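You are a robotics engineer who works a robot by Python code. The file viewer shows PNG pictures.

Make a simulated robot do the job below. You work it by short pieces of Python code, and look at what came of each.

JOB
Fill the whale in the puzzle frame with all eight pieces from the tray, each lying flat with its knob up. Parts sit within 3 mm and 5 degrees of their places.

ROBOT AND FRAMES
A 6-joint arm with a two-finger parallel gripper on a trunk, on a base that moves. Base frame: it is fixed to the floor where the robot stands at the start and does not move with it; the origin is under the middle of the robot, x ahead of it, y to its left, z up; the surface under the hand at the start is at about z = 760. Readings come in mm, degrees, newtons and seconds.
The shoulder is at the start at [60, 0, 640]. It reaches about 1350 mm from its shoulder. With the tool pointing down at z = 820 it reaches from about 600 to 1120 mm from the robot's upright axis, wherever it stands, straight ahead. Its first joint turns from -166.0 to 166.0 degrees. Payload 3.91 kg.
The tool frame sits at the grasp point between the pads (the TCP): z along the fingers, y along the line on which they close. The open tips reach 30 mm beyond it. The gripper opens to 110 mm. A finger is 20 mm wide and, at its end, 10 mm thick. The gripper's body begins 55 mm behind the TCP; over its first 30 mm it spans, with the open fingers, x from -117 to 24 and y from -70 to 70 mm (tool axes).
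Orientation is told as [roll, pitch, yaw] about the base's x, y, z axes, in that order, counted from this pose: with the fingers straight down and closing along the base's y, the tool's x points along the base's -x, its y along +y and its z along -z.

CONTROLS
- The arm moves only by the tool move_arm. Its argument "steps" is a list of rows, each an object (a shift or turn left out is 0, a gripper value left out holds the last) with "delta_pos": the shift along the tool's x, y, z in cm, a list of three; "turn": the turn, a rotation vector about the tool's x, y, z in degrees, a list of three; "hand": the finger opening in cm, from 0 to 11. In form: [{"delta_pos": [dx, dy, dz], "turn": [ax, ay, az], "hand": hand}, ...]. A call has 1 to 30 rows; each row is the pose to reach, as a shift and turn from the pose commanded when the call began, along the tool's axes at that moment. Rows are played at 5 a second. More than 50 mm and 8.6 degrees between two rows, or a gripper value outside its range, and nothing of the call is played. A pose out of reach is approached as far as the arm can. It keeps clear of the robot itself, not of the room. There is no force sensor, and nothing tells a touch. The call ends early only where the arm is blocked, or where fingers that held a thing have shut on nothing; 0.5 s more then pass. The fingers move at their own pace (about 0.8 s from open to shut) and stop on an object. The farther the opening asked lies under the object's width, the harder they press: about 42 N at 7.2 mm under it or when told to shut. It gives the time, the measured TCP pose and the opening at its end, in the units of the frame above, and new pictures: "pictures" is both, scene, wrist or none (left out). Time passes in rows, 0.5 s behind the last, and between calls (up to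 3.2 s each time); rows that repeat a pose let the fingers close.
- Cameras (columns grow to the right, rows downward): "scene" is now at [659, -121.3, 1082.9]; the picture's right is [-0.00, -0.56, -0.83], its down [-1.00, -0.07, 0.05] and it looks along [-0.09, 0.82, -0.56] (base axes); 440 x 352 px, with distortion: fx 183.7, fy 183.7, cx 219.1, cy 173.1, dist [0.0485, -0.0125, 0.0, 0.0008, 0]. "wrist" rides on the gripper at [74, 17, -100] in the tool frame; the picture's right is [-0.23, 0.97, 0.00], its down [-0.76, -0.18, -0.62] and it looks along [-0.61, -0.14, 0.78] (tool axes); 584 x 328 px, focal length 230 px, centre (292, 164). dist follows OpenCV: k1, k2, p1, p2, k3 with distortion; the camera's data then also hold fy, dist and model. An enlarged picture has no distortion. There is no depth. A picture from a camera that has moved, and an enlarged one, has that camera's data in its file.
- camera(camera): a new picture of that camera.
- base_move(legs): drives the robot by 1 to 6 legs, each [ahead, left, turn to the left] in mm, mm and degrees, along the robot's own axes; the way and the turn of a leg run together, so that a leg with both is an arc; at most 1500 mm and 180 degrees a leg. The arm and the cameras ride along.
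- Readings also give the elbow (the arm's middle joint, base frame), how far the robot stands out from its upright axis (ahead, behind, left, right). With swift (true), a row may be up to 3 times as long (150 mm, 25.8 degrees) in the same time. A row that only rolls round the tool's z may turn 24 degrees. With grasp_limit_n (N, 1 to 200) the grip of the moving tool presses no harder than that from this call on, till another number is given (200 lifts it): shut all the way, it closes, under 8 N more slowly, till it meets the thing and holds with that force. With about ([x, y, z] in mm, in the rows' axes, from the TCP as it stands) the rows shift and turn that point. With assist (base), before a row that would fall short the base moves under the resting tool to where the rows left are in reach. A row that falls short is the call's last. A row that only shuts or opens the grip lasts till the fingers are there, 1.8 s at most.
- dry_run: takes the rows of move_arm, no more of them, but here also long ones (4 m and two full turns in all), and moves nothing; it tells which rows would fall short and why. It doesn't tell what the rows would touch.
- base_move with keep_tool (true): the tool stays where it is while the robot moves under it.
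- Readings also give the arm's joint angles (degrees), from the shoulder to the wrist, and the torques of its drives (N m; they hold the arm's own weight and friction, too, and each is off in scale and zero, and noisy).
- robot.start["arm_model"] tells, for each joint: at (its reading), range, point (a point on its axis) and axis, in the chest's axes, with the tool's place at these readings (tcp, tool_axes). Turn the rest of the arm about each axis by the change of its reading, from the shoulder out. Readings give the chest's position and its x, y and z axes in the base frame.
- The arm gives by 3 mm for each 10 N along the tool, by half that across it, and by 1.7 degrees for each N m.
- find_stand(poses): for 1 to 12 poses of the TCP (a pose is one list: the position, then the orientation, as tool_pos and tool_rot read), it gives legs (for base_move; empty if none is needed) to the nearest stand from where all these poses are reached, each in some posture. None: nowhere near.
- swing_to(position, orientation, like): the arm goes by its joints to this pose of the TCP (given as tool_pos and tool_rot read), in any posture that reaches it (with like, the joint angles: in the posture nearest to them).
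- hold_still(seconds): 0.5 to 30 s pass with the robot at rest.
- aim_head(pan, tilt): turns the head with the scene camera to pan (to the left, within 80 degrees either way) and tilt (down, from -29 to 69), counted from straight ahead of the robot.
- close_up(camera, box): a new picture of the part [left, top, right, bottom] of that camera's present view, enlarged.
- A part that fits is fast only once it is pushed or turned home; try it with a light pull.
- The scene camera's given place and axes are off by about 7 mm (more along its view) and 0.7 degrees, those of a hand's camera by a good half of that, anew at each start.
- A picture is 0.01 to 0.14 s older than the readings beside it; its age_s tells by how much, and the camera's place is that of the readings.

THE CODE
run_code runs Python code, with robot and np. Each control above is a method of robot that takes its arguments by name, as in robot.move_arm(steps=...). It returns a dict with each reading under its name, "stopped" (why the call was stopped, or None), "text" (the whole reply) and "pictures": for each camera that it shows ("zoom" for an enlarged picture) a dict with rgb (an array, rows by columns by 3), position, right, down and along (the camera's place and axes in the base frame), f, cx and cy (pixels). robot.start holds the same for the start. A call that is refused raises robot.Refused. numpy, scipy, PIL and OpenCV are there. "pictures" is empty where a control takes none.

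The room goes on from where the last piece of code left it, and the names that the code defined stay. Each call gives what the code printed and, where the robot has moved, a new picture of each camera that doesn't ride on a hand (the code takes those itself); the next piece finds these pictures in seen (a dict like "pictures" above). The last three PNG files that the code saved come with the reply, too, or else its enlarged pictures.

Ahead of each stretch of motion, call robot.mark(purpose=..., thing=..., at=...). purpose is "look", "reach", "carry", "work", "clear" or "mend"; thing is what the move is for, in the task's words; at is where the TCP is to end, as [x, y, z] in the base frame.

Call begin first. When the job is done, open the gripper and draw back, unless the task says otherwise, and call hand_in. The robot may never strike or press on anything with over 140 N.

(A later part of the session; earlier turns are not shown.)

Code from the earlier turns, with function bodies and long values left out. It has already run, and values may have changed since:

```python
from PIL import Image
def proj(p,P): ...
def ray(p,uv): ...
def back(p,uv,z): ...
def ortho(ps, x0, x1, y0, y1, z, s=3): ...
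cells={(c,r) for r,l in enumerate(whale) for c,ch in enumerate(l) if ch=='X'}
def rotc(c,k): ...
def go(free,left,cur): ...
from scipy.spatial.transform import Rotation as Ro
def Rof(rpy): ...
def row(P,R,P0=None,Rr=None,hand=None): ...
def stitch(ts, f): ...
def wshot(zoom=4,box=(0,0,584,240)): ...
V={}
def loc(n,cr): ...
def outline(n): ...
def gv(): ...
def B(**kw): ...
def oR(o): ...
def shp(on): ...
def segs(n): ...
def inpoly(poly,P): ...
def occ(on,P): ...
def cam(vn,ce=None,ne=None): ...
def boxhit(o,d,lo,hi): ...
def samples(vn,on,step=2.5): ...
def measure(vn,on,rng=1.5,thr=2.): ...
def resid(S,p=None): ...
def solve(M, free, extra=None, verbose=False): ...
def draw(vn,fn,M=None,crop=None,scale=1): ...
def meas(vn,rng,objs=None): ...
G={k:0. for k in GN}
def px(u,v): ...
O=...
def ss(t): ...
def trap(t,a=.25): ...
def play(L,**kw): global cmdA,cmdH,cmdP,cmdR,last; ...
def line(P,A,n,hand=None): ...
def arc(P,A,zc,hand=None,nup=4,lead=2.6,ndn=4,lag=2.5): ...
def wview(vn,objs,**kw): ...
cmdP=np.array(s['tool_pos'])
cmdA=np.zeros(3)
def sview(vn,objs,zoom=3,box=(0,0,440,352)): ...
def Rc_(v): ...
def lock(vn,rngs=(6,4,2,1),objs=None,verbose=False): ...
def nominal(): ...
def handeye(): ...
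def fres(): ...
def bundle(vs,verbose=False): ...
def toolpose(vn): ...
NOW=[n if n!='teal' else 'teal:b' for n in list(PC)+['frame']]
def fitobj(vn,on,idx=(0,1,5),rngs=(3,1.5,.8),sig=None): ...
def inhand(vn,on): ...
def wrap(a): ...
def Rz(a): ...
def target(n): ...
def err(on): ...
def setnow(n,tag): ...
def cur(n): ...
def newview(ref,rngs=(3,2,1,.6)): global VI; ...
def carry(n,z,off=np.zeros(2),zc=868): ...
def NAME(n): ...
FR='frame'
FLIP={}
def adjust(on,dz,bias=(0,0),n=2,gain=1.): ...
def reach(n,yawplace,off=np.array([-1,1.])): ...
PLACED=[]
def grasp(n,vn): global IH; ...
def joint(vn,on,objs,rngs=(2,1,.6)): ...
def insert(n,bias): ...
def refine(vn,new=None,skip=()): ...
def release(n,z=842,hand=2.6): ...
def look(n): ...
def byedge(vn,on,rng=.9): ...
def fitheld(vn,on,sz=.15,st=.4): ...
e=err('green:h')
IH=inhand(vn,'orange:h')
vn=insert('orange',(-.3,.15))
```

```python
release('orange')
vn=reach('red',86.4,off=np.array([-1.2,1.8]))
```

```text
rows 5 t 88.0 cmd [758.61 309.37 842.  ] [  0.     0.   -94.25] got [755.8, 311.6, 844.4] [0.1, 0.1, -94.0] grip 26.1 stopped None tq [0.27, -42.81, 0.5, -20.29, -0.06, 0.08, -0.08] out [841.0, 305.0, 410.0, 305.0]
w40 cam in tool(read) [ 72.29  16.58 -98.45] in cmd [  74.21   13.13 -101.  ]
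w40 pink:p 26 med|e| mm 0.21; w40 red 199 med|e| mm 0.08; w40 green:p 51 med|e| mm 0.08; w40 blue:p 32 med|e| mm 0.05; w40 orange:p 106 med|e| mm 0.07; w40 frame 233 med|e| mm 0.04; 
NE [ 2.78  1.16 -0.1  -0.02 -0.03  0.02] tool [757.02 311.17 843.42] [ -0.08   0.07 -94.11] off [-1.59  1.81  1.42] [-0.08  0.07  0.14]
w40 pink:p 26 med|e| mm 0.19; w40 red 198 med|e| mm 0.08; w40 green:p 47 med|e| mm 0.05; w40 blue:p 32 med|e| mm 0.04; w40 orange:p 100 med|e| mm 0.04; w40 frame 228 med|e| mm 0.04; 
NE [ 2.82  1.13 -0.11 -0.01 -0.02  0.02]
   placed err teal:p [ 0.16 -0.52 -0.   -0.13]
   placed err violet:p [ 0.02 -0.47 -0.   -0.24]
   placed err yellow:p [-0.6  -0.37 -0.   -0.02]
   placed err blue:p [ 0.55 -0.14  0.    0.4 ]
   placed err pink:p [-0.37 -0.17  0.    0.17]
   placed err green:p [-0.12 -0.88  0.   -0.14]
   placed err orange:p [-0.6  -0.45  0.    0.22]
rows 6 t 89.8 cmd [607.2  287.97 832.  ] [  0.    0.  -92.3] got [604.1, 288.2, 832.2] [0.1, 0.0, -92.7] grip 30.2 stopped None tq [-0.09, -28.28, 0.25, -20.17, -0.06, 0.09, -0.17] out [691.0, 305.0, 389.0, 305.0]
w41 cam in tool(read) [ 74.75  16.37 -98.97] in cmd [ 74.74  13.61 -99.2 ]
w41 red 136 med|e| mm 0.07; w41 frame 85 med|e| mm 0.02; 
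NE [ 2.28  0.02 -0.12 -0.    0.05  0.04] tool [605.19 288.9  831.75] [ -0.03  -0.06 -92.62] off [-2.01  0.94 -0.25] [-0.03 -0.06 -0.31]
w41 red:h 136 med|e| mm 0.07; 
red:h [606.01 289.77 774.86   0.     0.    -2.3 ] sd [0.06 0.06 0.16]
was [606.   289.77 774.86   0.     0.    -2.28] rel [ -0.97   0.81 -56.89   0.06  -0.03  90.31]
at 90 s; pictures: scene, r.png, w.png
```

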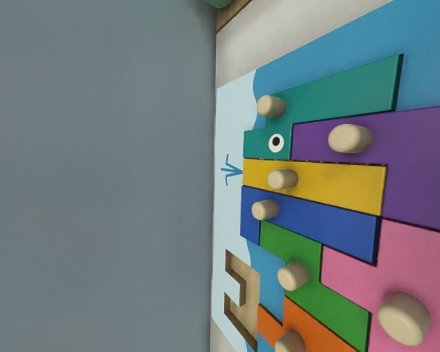

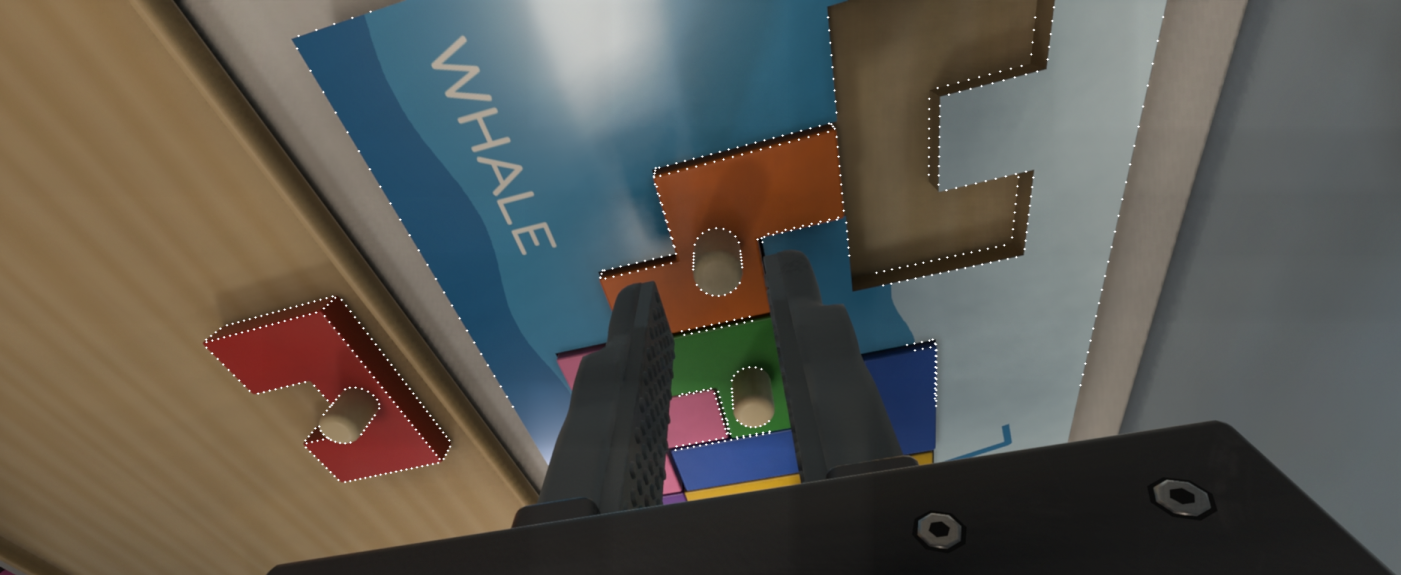

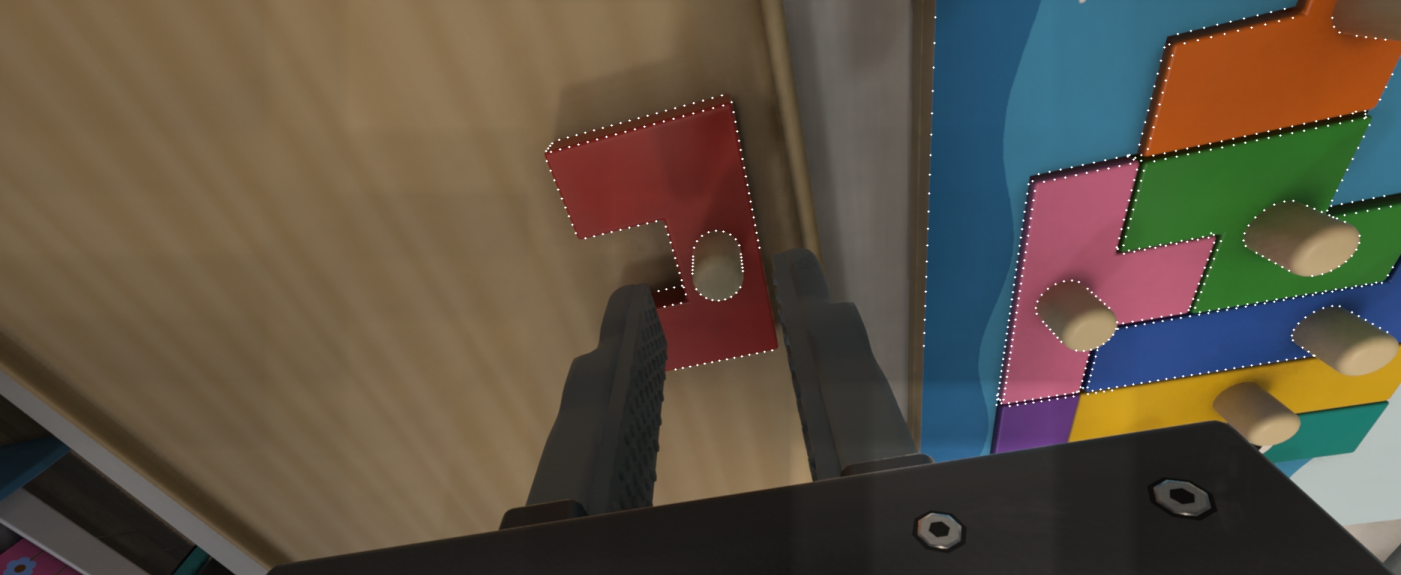

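```python
grasp('red',vn)
t=target('red');d=wrap(t[5]-IH[5]);P=np.r_[t[:2]-(Rz(d)@IH[:3])[:2]-[-1.5,2.],827.5];A=np.array([0,0,d]);print(P,A)
assert 80<d<92
L=[];n=29
for i in range(1,n+1):
    Q=cmdP+(P-cmdP)*ss((i-8)/19.)**1.5
    Q[2]=cmdP[2]+(864-cmdP[2])*ss(i/4)+(P[2]-864)*ss((i-(n-4))/4)
    L.append((Q,cmdA+(A-cmdA)*float(trap((i-1.5)/24,.1)),None))
print([(int(p[0]),int(a[2])) for p,a,h in L])
dr=robot.dry_run(steps=[row(p,Rof(a),hand=h) for p,a,h in L])['text'];assert 'every row' in dr,dr
robot.mark(purpose='carry',thing=NAME('red'),at=[float(P[0]),float(P[1]),float(t[2]-IH[2])])
play(L)
vn=look('red')
```

```text
rows 6 t 91.9 cmd [608.01 288.84 807.91] [  0.    0.  -92.3] got [605.1, 291.4, 809.4] [0.1, 0.0, -92.1] grip 12.0 stopped None tq [-0.24, -30.15, -0.08, -18.81, -0.17, -0.17, -0.15] out [694.0, 305.0, 391.0, 305.0]
w42 cam in tool(read) [ 73.    17.81 -97.87] in cmd [ 75.5   14.37 -99.39]
w42 red:h 81 med|e| mm 0.18; w42 frame 70 med|e| mm 0.02; 
NE [ 1.84  0.98  0.61 -0.23  0.23 -0.12] tool [606.66 291.11 808.78] [ -0.36  -0.41 -92.31] off [-1.35  2.27  0.87] [-0.36 -0.41 -0.01]
w42 red:h 83 med|e| mm 0.05; w42 frame 70 med|e| mm 0.02; 
red:h [606.96 289.59 774.86   0.     0.    -2.26] NE [ 1.99  0.34 -0.54 -0.02 -0.11  0.03]
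IH [  0.77   0.19 -32.77   0.19  -0.03  89.9 ]
[812.69 318.42 827.5 ] [ 0.    0.   86.52]
[(608, -92), (608, -91), (608, -88), (608, -81), (608, -73), (608, -64), (608, -56), (608, -48), (608, -40), (608, -31), (611, -23), (615, -15), (621, -7), (630, 1), (641, 9), (655, 17), (671, 26), (689, 34), (708, 42), (728, 50), (747, 59), (765, 67), (781, 75), (794, 82), (804, 86), (810, 86), (812, 86), (812, 86), (812, 86)]
rows 29 t 98.2 cmd [812.69 318.42 827.5 ] [ 0.    0.   86.52] got [809.3, 319.6, 829.6] [0.0, -0.1, 86.5] grip 12.0 stopped None tq [-0.61, -47.49, 0.39, -20.12, 0.25, -0.13, -0.1] out [873.0, 305.0, 444.0, 305.0]
w43 cam in tool(read) [ 73.41  15.54 -98.13] in cmd [  72.61   19.01 -100.1 ]
w43 pink:p 7 med|e| mm 0.05; w43 green:p 29 med|e| mm 0.03; w43 blue:p 4 med|e| mm 0.18; w43 orange:p 114 med|e| mm 0.08; w43 frame 162 med|e| mm 0.03; 
NE [ 0.1  -0.1  -0.51  0.07 -0.05  0.01] tool [811.55 319.9  827.81] [-0.11 -0.15 86.46] off [-1.14  1.48  0.31] [-0.11 -0.15 -0.05]
by hand pose [ 0.45 -0.41 13.16 -0.05]
w43 red:h 77 med|e| mm 0.04; 
red:h [811.44 320.73 795.1    0.13   0.1  176.29] inhand change [-0.04  0.03  0.05  0.09  0.02 -0.07] ERR(frame x,y,z,yaw) [ 0.42 -0.45 13.21 -0.13]
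at 98 s; pictures: scene, g.png, w.png
```

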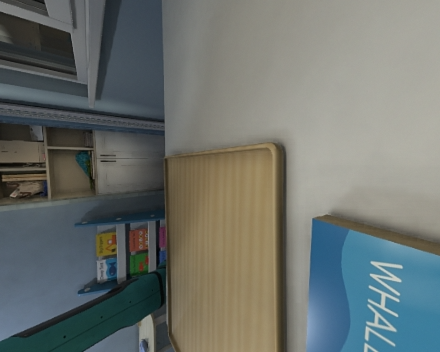

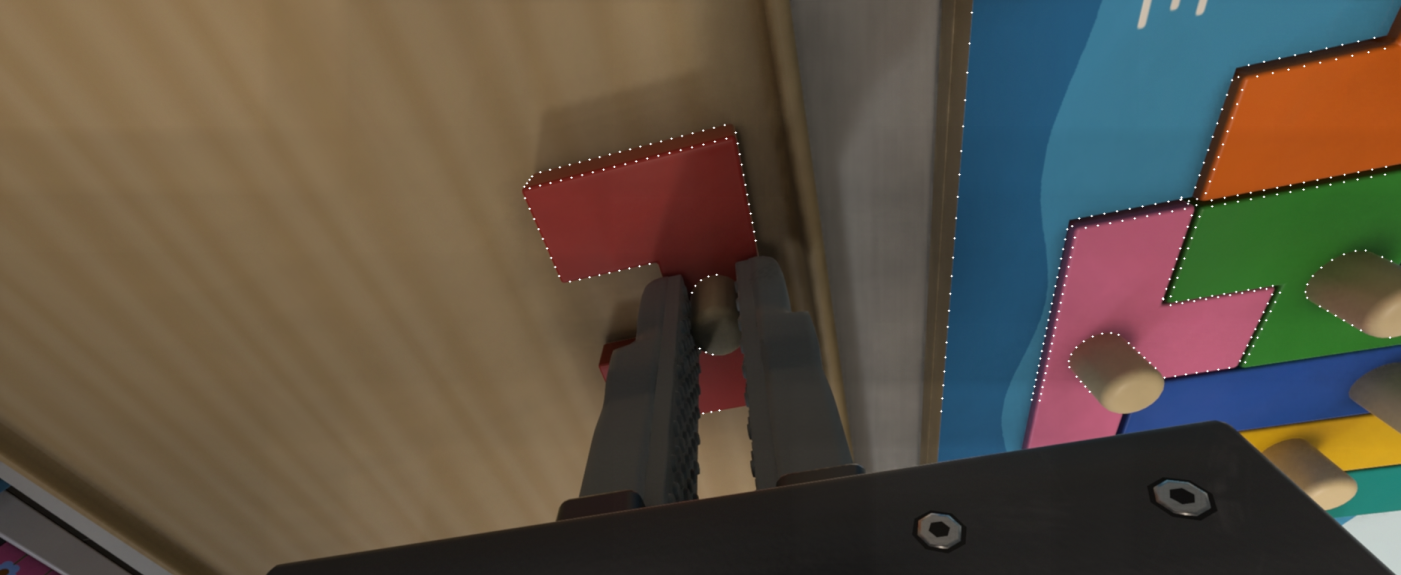

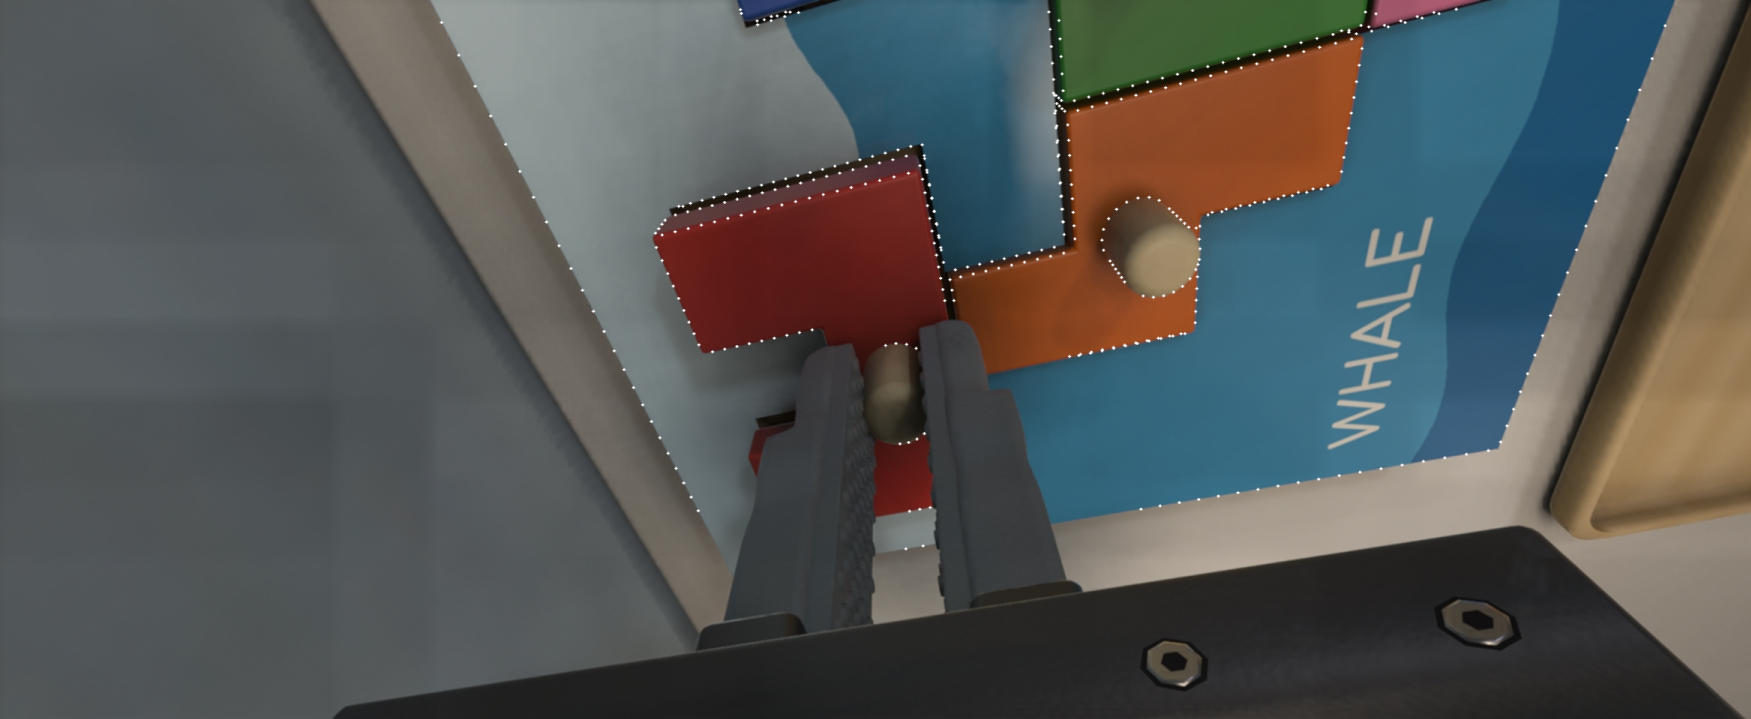

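```python
vn=insert('red',(-.05,.15))
```

```text
rows 5 t 99.6 cmd [812.26 319.05 814.09] [ 0.    0.   86.64] got [808.7, 320.5, 814.5] [-0.1, -0.1, 86.5] grip 12.0 stopped None tq [-0.2, -46.76, 0.48, -19.66, 0.2, -0.05, -0.15] out [873.0, 305.0, 445.0, 305.0]
w44 cam in tool(read) [ 74.89  14.87 -99.16] in cmd [ 73.78  18.87 -99.41]
w44 pink:p 9 med|e| mm 0.06; w44 green:p 28 med|e| mm 0.03; w44 blue:p 5 med|e| mm 0.19; w44 orange:p 108 med|e| mm 0.08; w44 frame 135 med|e| mm 0.02; 
NE [-0.49  0.84  0.41  0.03  0.08 -0.1 ] tool [810.85 320.28 814.67] [-0.11 -0.1  86.46] off [-1.4   1.23  0.58] [-0.11 -0.1  -0.18]
by hand pose [-0.26 -0.11  0.02 -0.05]
w44 red:h 51 med|e| mm 0.02; 
red:h [810.85 321.15 781.91   0.15   0.04 176.25] inhand change [ 0.04 -0.07  0.01  0.07 -0.04 -0.12] ERR(frame x,y,z,yaw) [-0.2  -0.07  0.03 -0.17]
at 100 s; pictures: scene, w.png
```

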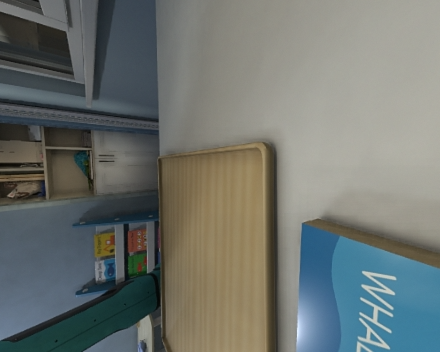

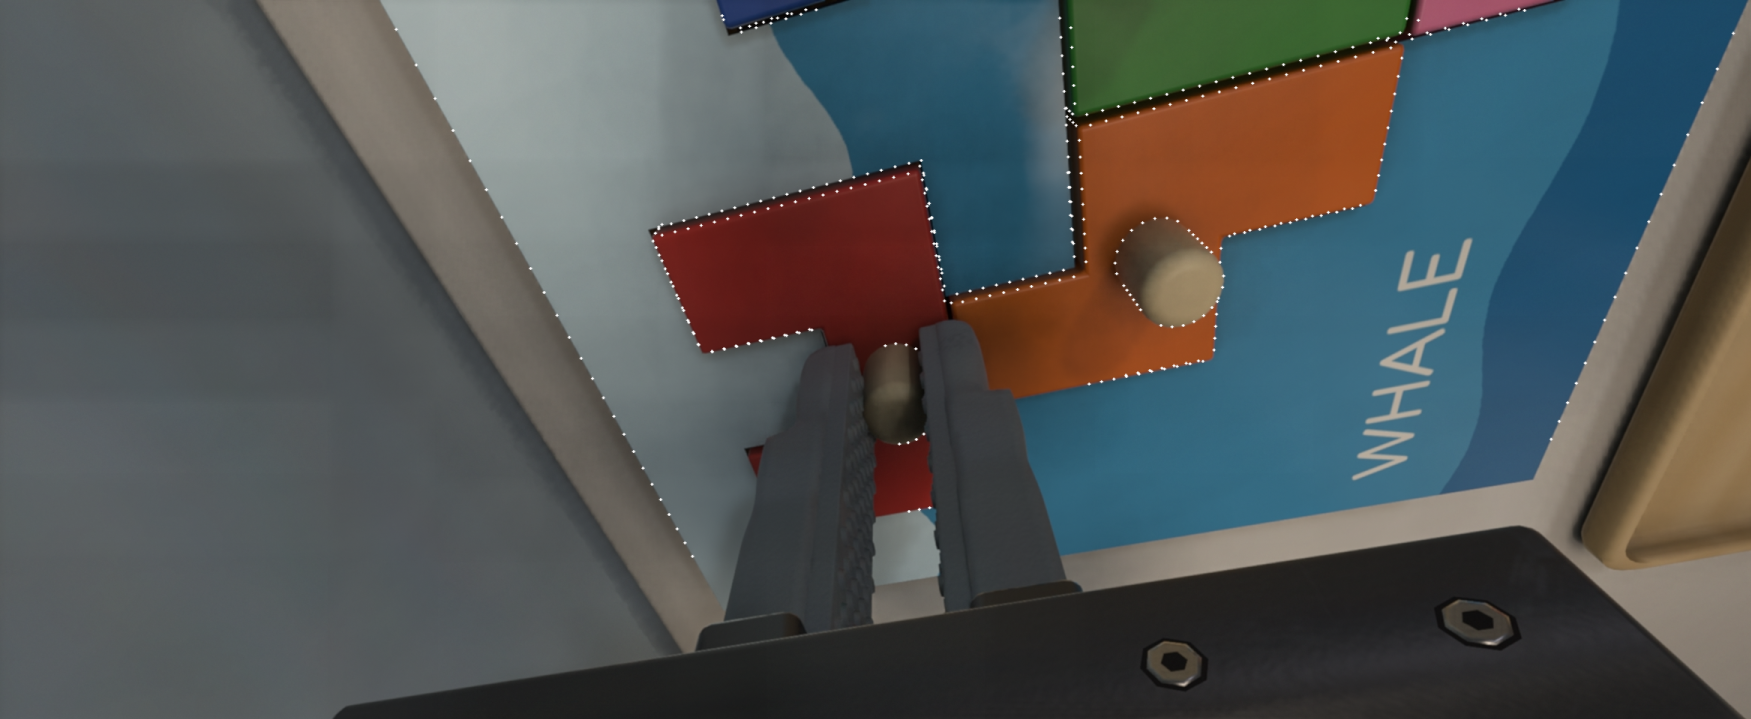

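```python
on=setnow('red','p');O[on][2:5]=[target('red')[2],0,0];PLACED.append(on)
pts=np.array([O[FR][:3]+Rz(O[FR][5])@np.r_[loc('frame',c)*G['c'],3] for c in cells]);t_,R_=handeye();best=[]
for x in (600,630,660):
  for y in (180,220,260,300):
    for yaw in (86,70,50,30):
        tp=np.array([x,y,980.]);Rt=Rof([0,0,yaw]);Rc=Rt@R_
        p=dict(position=tp+Rt@t_,right=Rc[:,0],down=Rc[:,1],along=Rc[:,2],f=230.4,cx=292,cy=164);uv=proj(p,pts)
        ok=(uv[:,0]>14)&(uv[:,0]<570)&(uv[:,1]>14);dd=(pts-p['position'])@Rt
        for lo,hi in (([-14,50,-60],[14,80,35]),([-14,-80,-60],[14,-50,35]),([-120,-75,-200],[27,75,-52])): ok&=~boxhit(t_,dd,lo,hi)
        best.append((-ok.sum(),round(np.linalg.norm(tp-cmdP)+abs(yaw-86)),x,y,yaw))
best.sort();print(best[:5]);_,_,x,y,yaw=best[0]
P=np.array([x,y,980.]);A=np.array([0,0,float(yaw)])
L=[(cmdP,cmdA,2.6),(cmdP+[0,0,.3],cmdA,2.6)];n=14
for i in range(1,n+1):
    Q=cmdP+(P-cmdP)*float(trap((i-3)/(n-3)));Q[2]=cmdP[2]+(P[2]-cmdP[2])*float(trap(i/(n-2),.15))
    L.append((Q,cmdA+(A-cmdA)*float(trap((i-5)/(n-5),.2)),2.6+8.4*float(np.clip((i-5)/6,0,1))))
dr=robot.dry_run(steps=[row(p,Rof(a),hand=h) for p,a,h in L])['text'];assert 'every row' in dr,dr
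robot.mark(purpose='clear',thing=NAME('red'),at=[float(v) for v in P])
play(L)
vn=newview(list(NOW));refine(vn,'red:p')
for q in PLACED:
    k=O[q].copy();M=meas(vn,.5,[q])
    if M:
        solve(M,[([(O[q],i)],None,2) for i in (0,1,5)]);print(q,len(M[0]['obs']),err(q),'resid',np.median(np.abs(resid(M[0])/M[0]['sc'])).round(2));O[q][:]=k
Image.fromarray(V[vn]['rgb']).resize((1751,719)).save('w.png')
Image.fromarray(ortho([cam(vn)],640,900,80,410,781.9,3)).save('o.png')
```

```text
[(np.int64(-35), 282, 660, 220, 50), (np.int64(-34), 269, 660, 260, 50), (np.int64(-34), 302, 660, 220, 30), (np.int64(-33), 262, 660, 220, 70), (np.int64(-33), 281, 660, 180, 70)]
rows 16 t 103.7 cmd [660. 220. 980.] [ 0.  0. 50.] got [658.7, 221.1, 981.6] [-0.2, 0.2, 50.0] grip 109.5 stopped None tq [-0.75, -29.53, 0.1, -21.14, 0.15, -0.16, -0.09] out [738.0, 305.0, 372.0, 305.0]
w45 cam in tool(read) [ 72.96  17.44 -96.51] in cmd [ 72.61  19.48 -98.3 ]
w45 pink:p 132 med|e| mm 0.17; w45 red:p 136 med|e| mm 0.18; w45 green:p 116 med|e| mm 0.11; w45 teal:p 144 med|e| mm 0.10; w45 blue:p 145 med|e| mm 0.21; w45 violet:p 127 med|e| mm 0.13; w45 orange:p 130 med|e| mm 0.10; w45 yellow:p 127 med|e| mm 0.14; w45 frame 427 med|e| mm 0.10; 
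NE [-0.59 -0.33  1.11 -0.13 -0.05  0.05] tool [659.02 221.51 979.93] [-0.34  0.17 49.96] off [-0.98  1.51 -0.07] [-0.34  0.17 -0.04]
w45 pink:p 133 med|e| mm 0.14; w45 red:p 122 med|e| mm 0.09; w45 green:p 116 med|e| mm 0.10; w45 teal:p 143 med|e| mm 0.08; w45 blue:p 137 med|e| mm 0.19; w45 violet:p 131 med|e| mm 0.12; w45 orange:p 129 med|e| mm 0.10; w45 yellow:p 126 med|e| mm 0.14; w45 frame 442 med|e| mm 0.09; 
NE [-0.32 -0.1   1.22 -0.18  0.03  0.04]
   placed err teal:p [ 0.15 -0.53 -0.   -0.12]
   placed err violet:p [ 0.03 -0.5  -0.   -0.21]
   placed err yellow:p [-0.62 -0.33 -0.   -0.01]
   placed err blue:p [ 0.52 -0.2   0.    0.44]
   placed err pink:p [-0.38 -0.18  0.    0.15]
   placed err green:p [-0.13 -0.86  0.   -0.13]
   placed err orange:p [-0.64 -0.43  0.    0.21]
   placed err red:p [-0.55 -0.36  0.   -0.19]
teal:p 143 [ 0.12 -0.54 -0.   -0.12] resid 0.07
violet:p 131 [ 0.06 -0.53 -0.   -0.05] resid 0.11
yellow:p 126 [-0.78 -0.28 -0.    0.02] resid 0.13
blue:p 137 [ 0.42 -0.28  0.    0.53] resid 0.13
pink:p 133 [-0.38 -0.15  0.   -0.09] resid 0.12
green:p 115 [-0.15 -0.73  0.    0.48] resid 0.14
orange:p 129 [-0.74 -0.4   0.    0.05] resid 0.08
red:p 122 [-0.56 -0.36  0.   -0.18] resid 0.09
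at 104 s; pictures: scene, w.png, o.png
```

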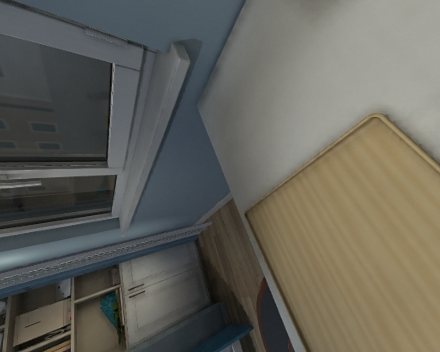

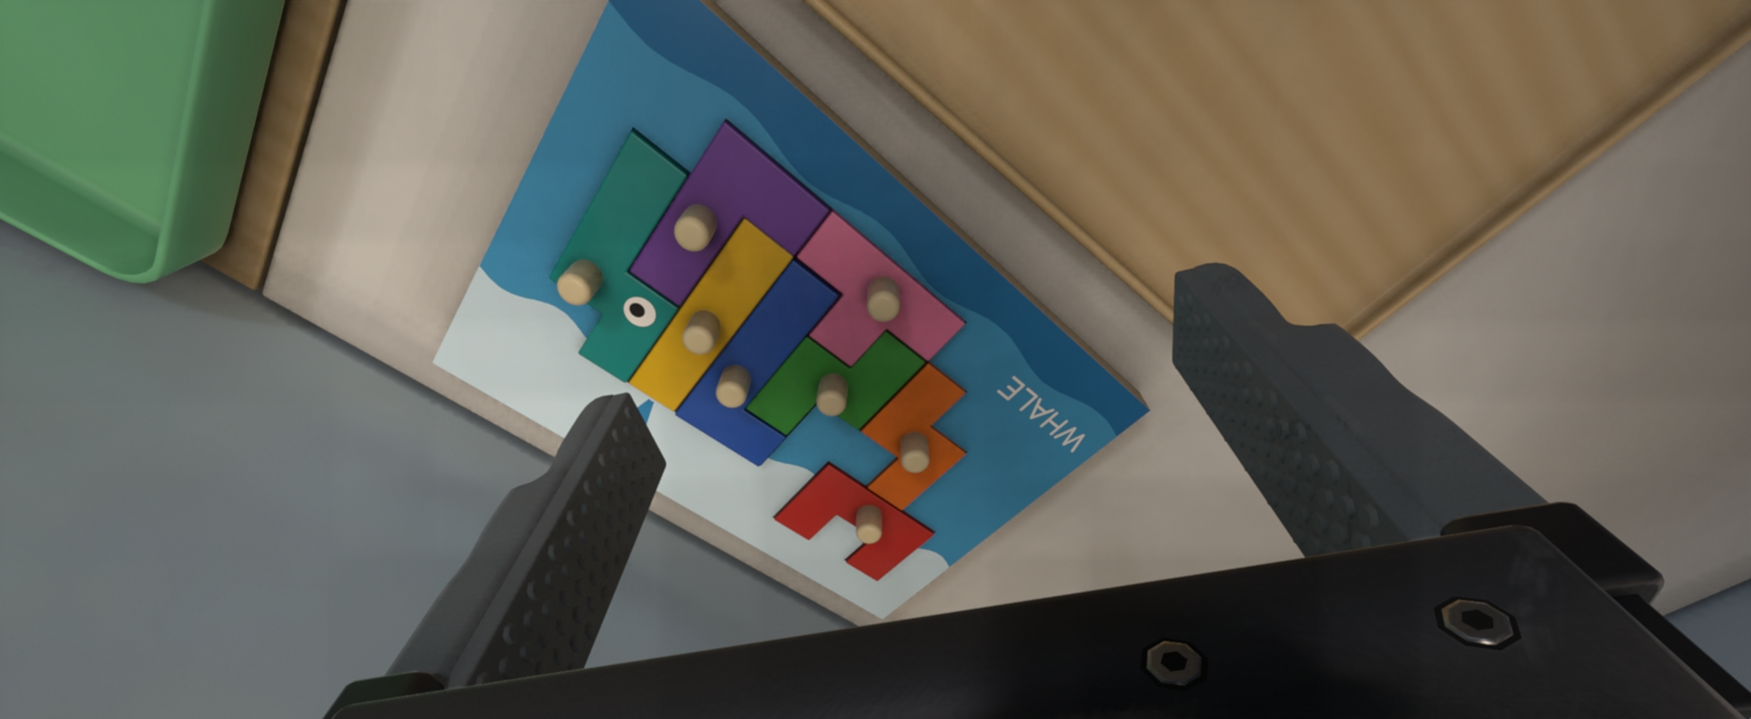

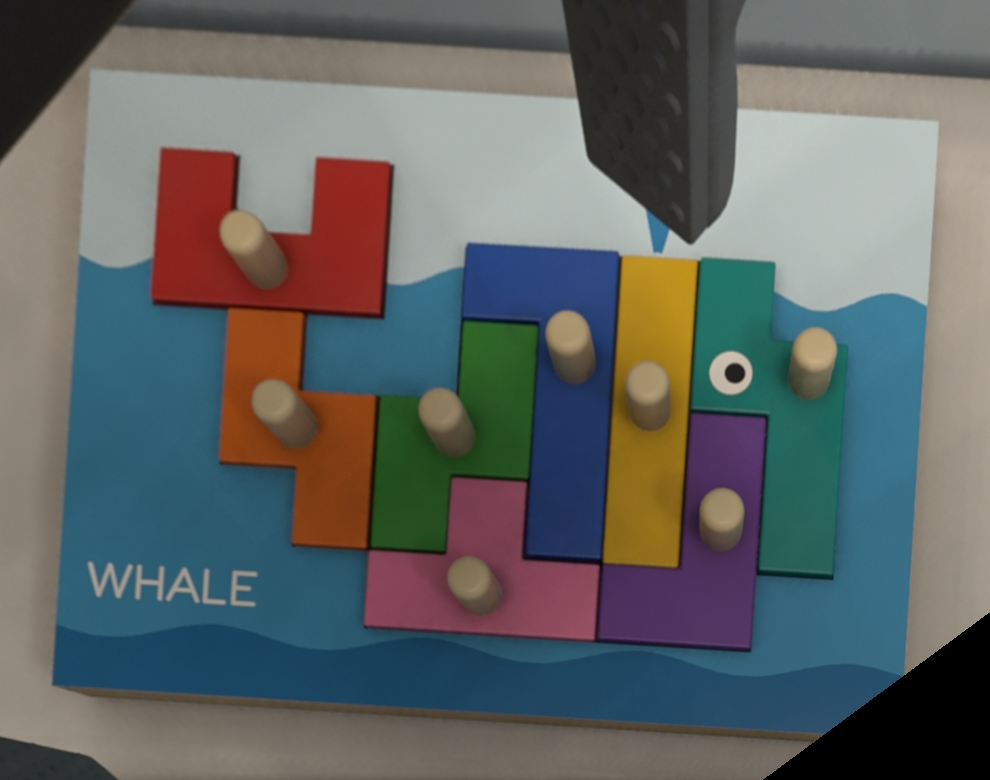

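Request:
hand_in()

```text
Handed in.
```

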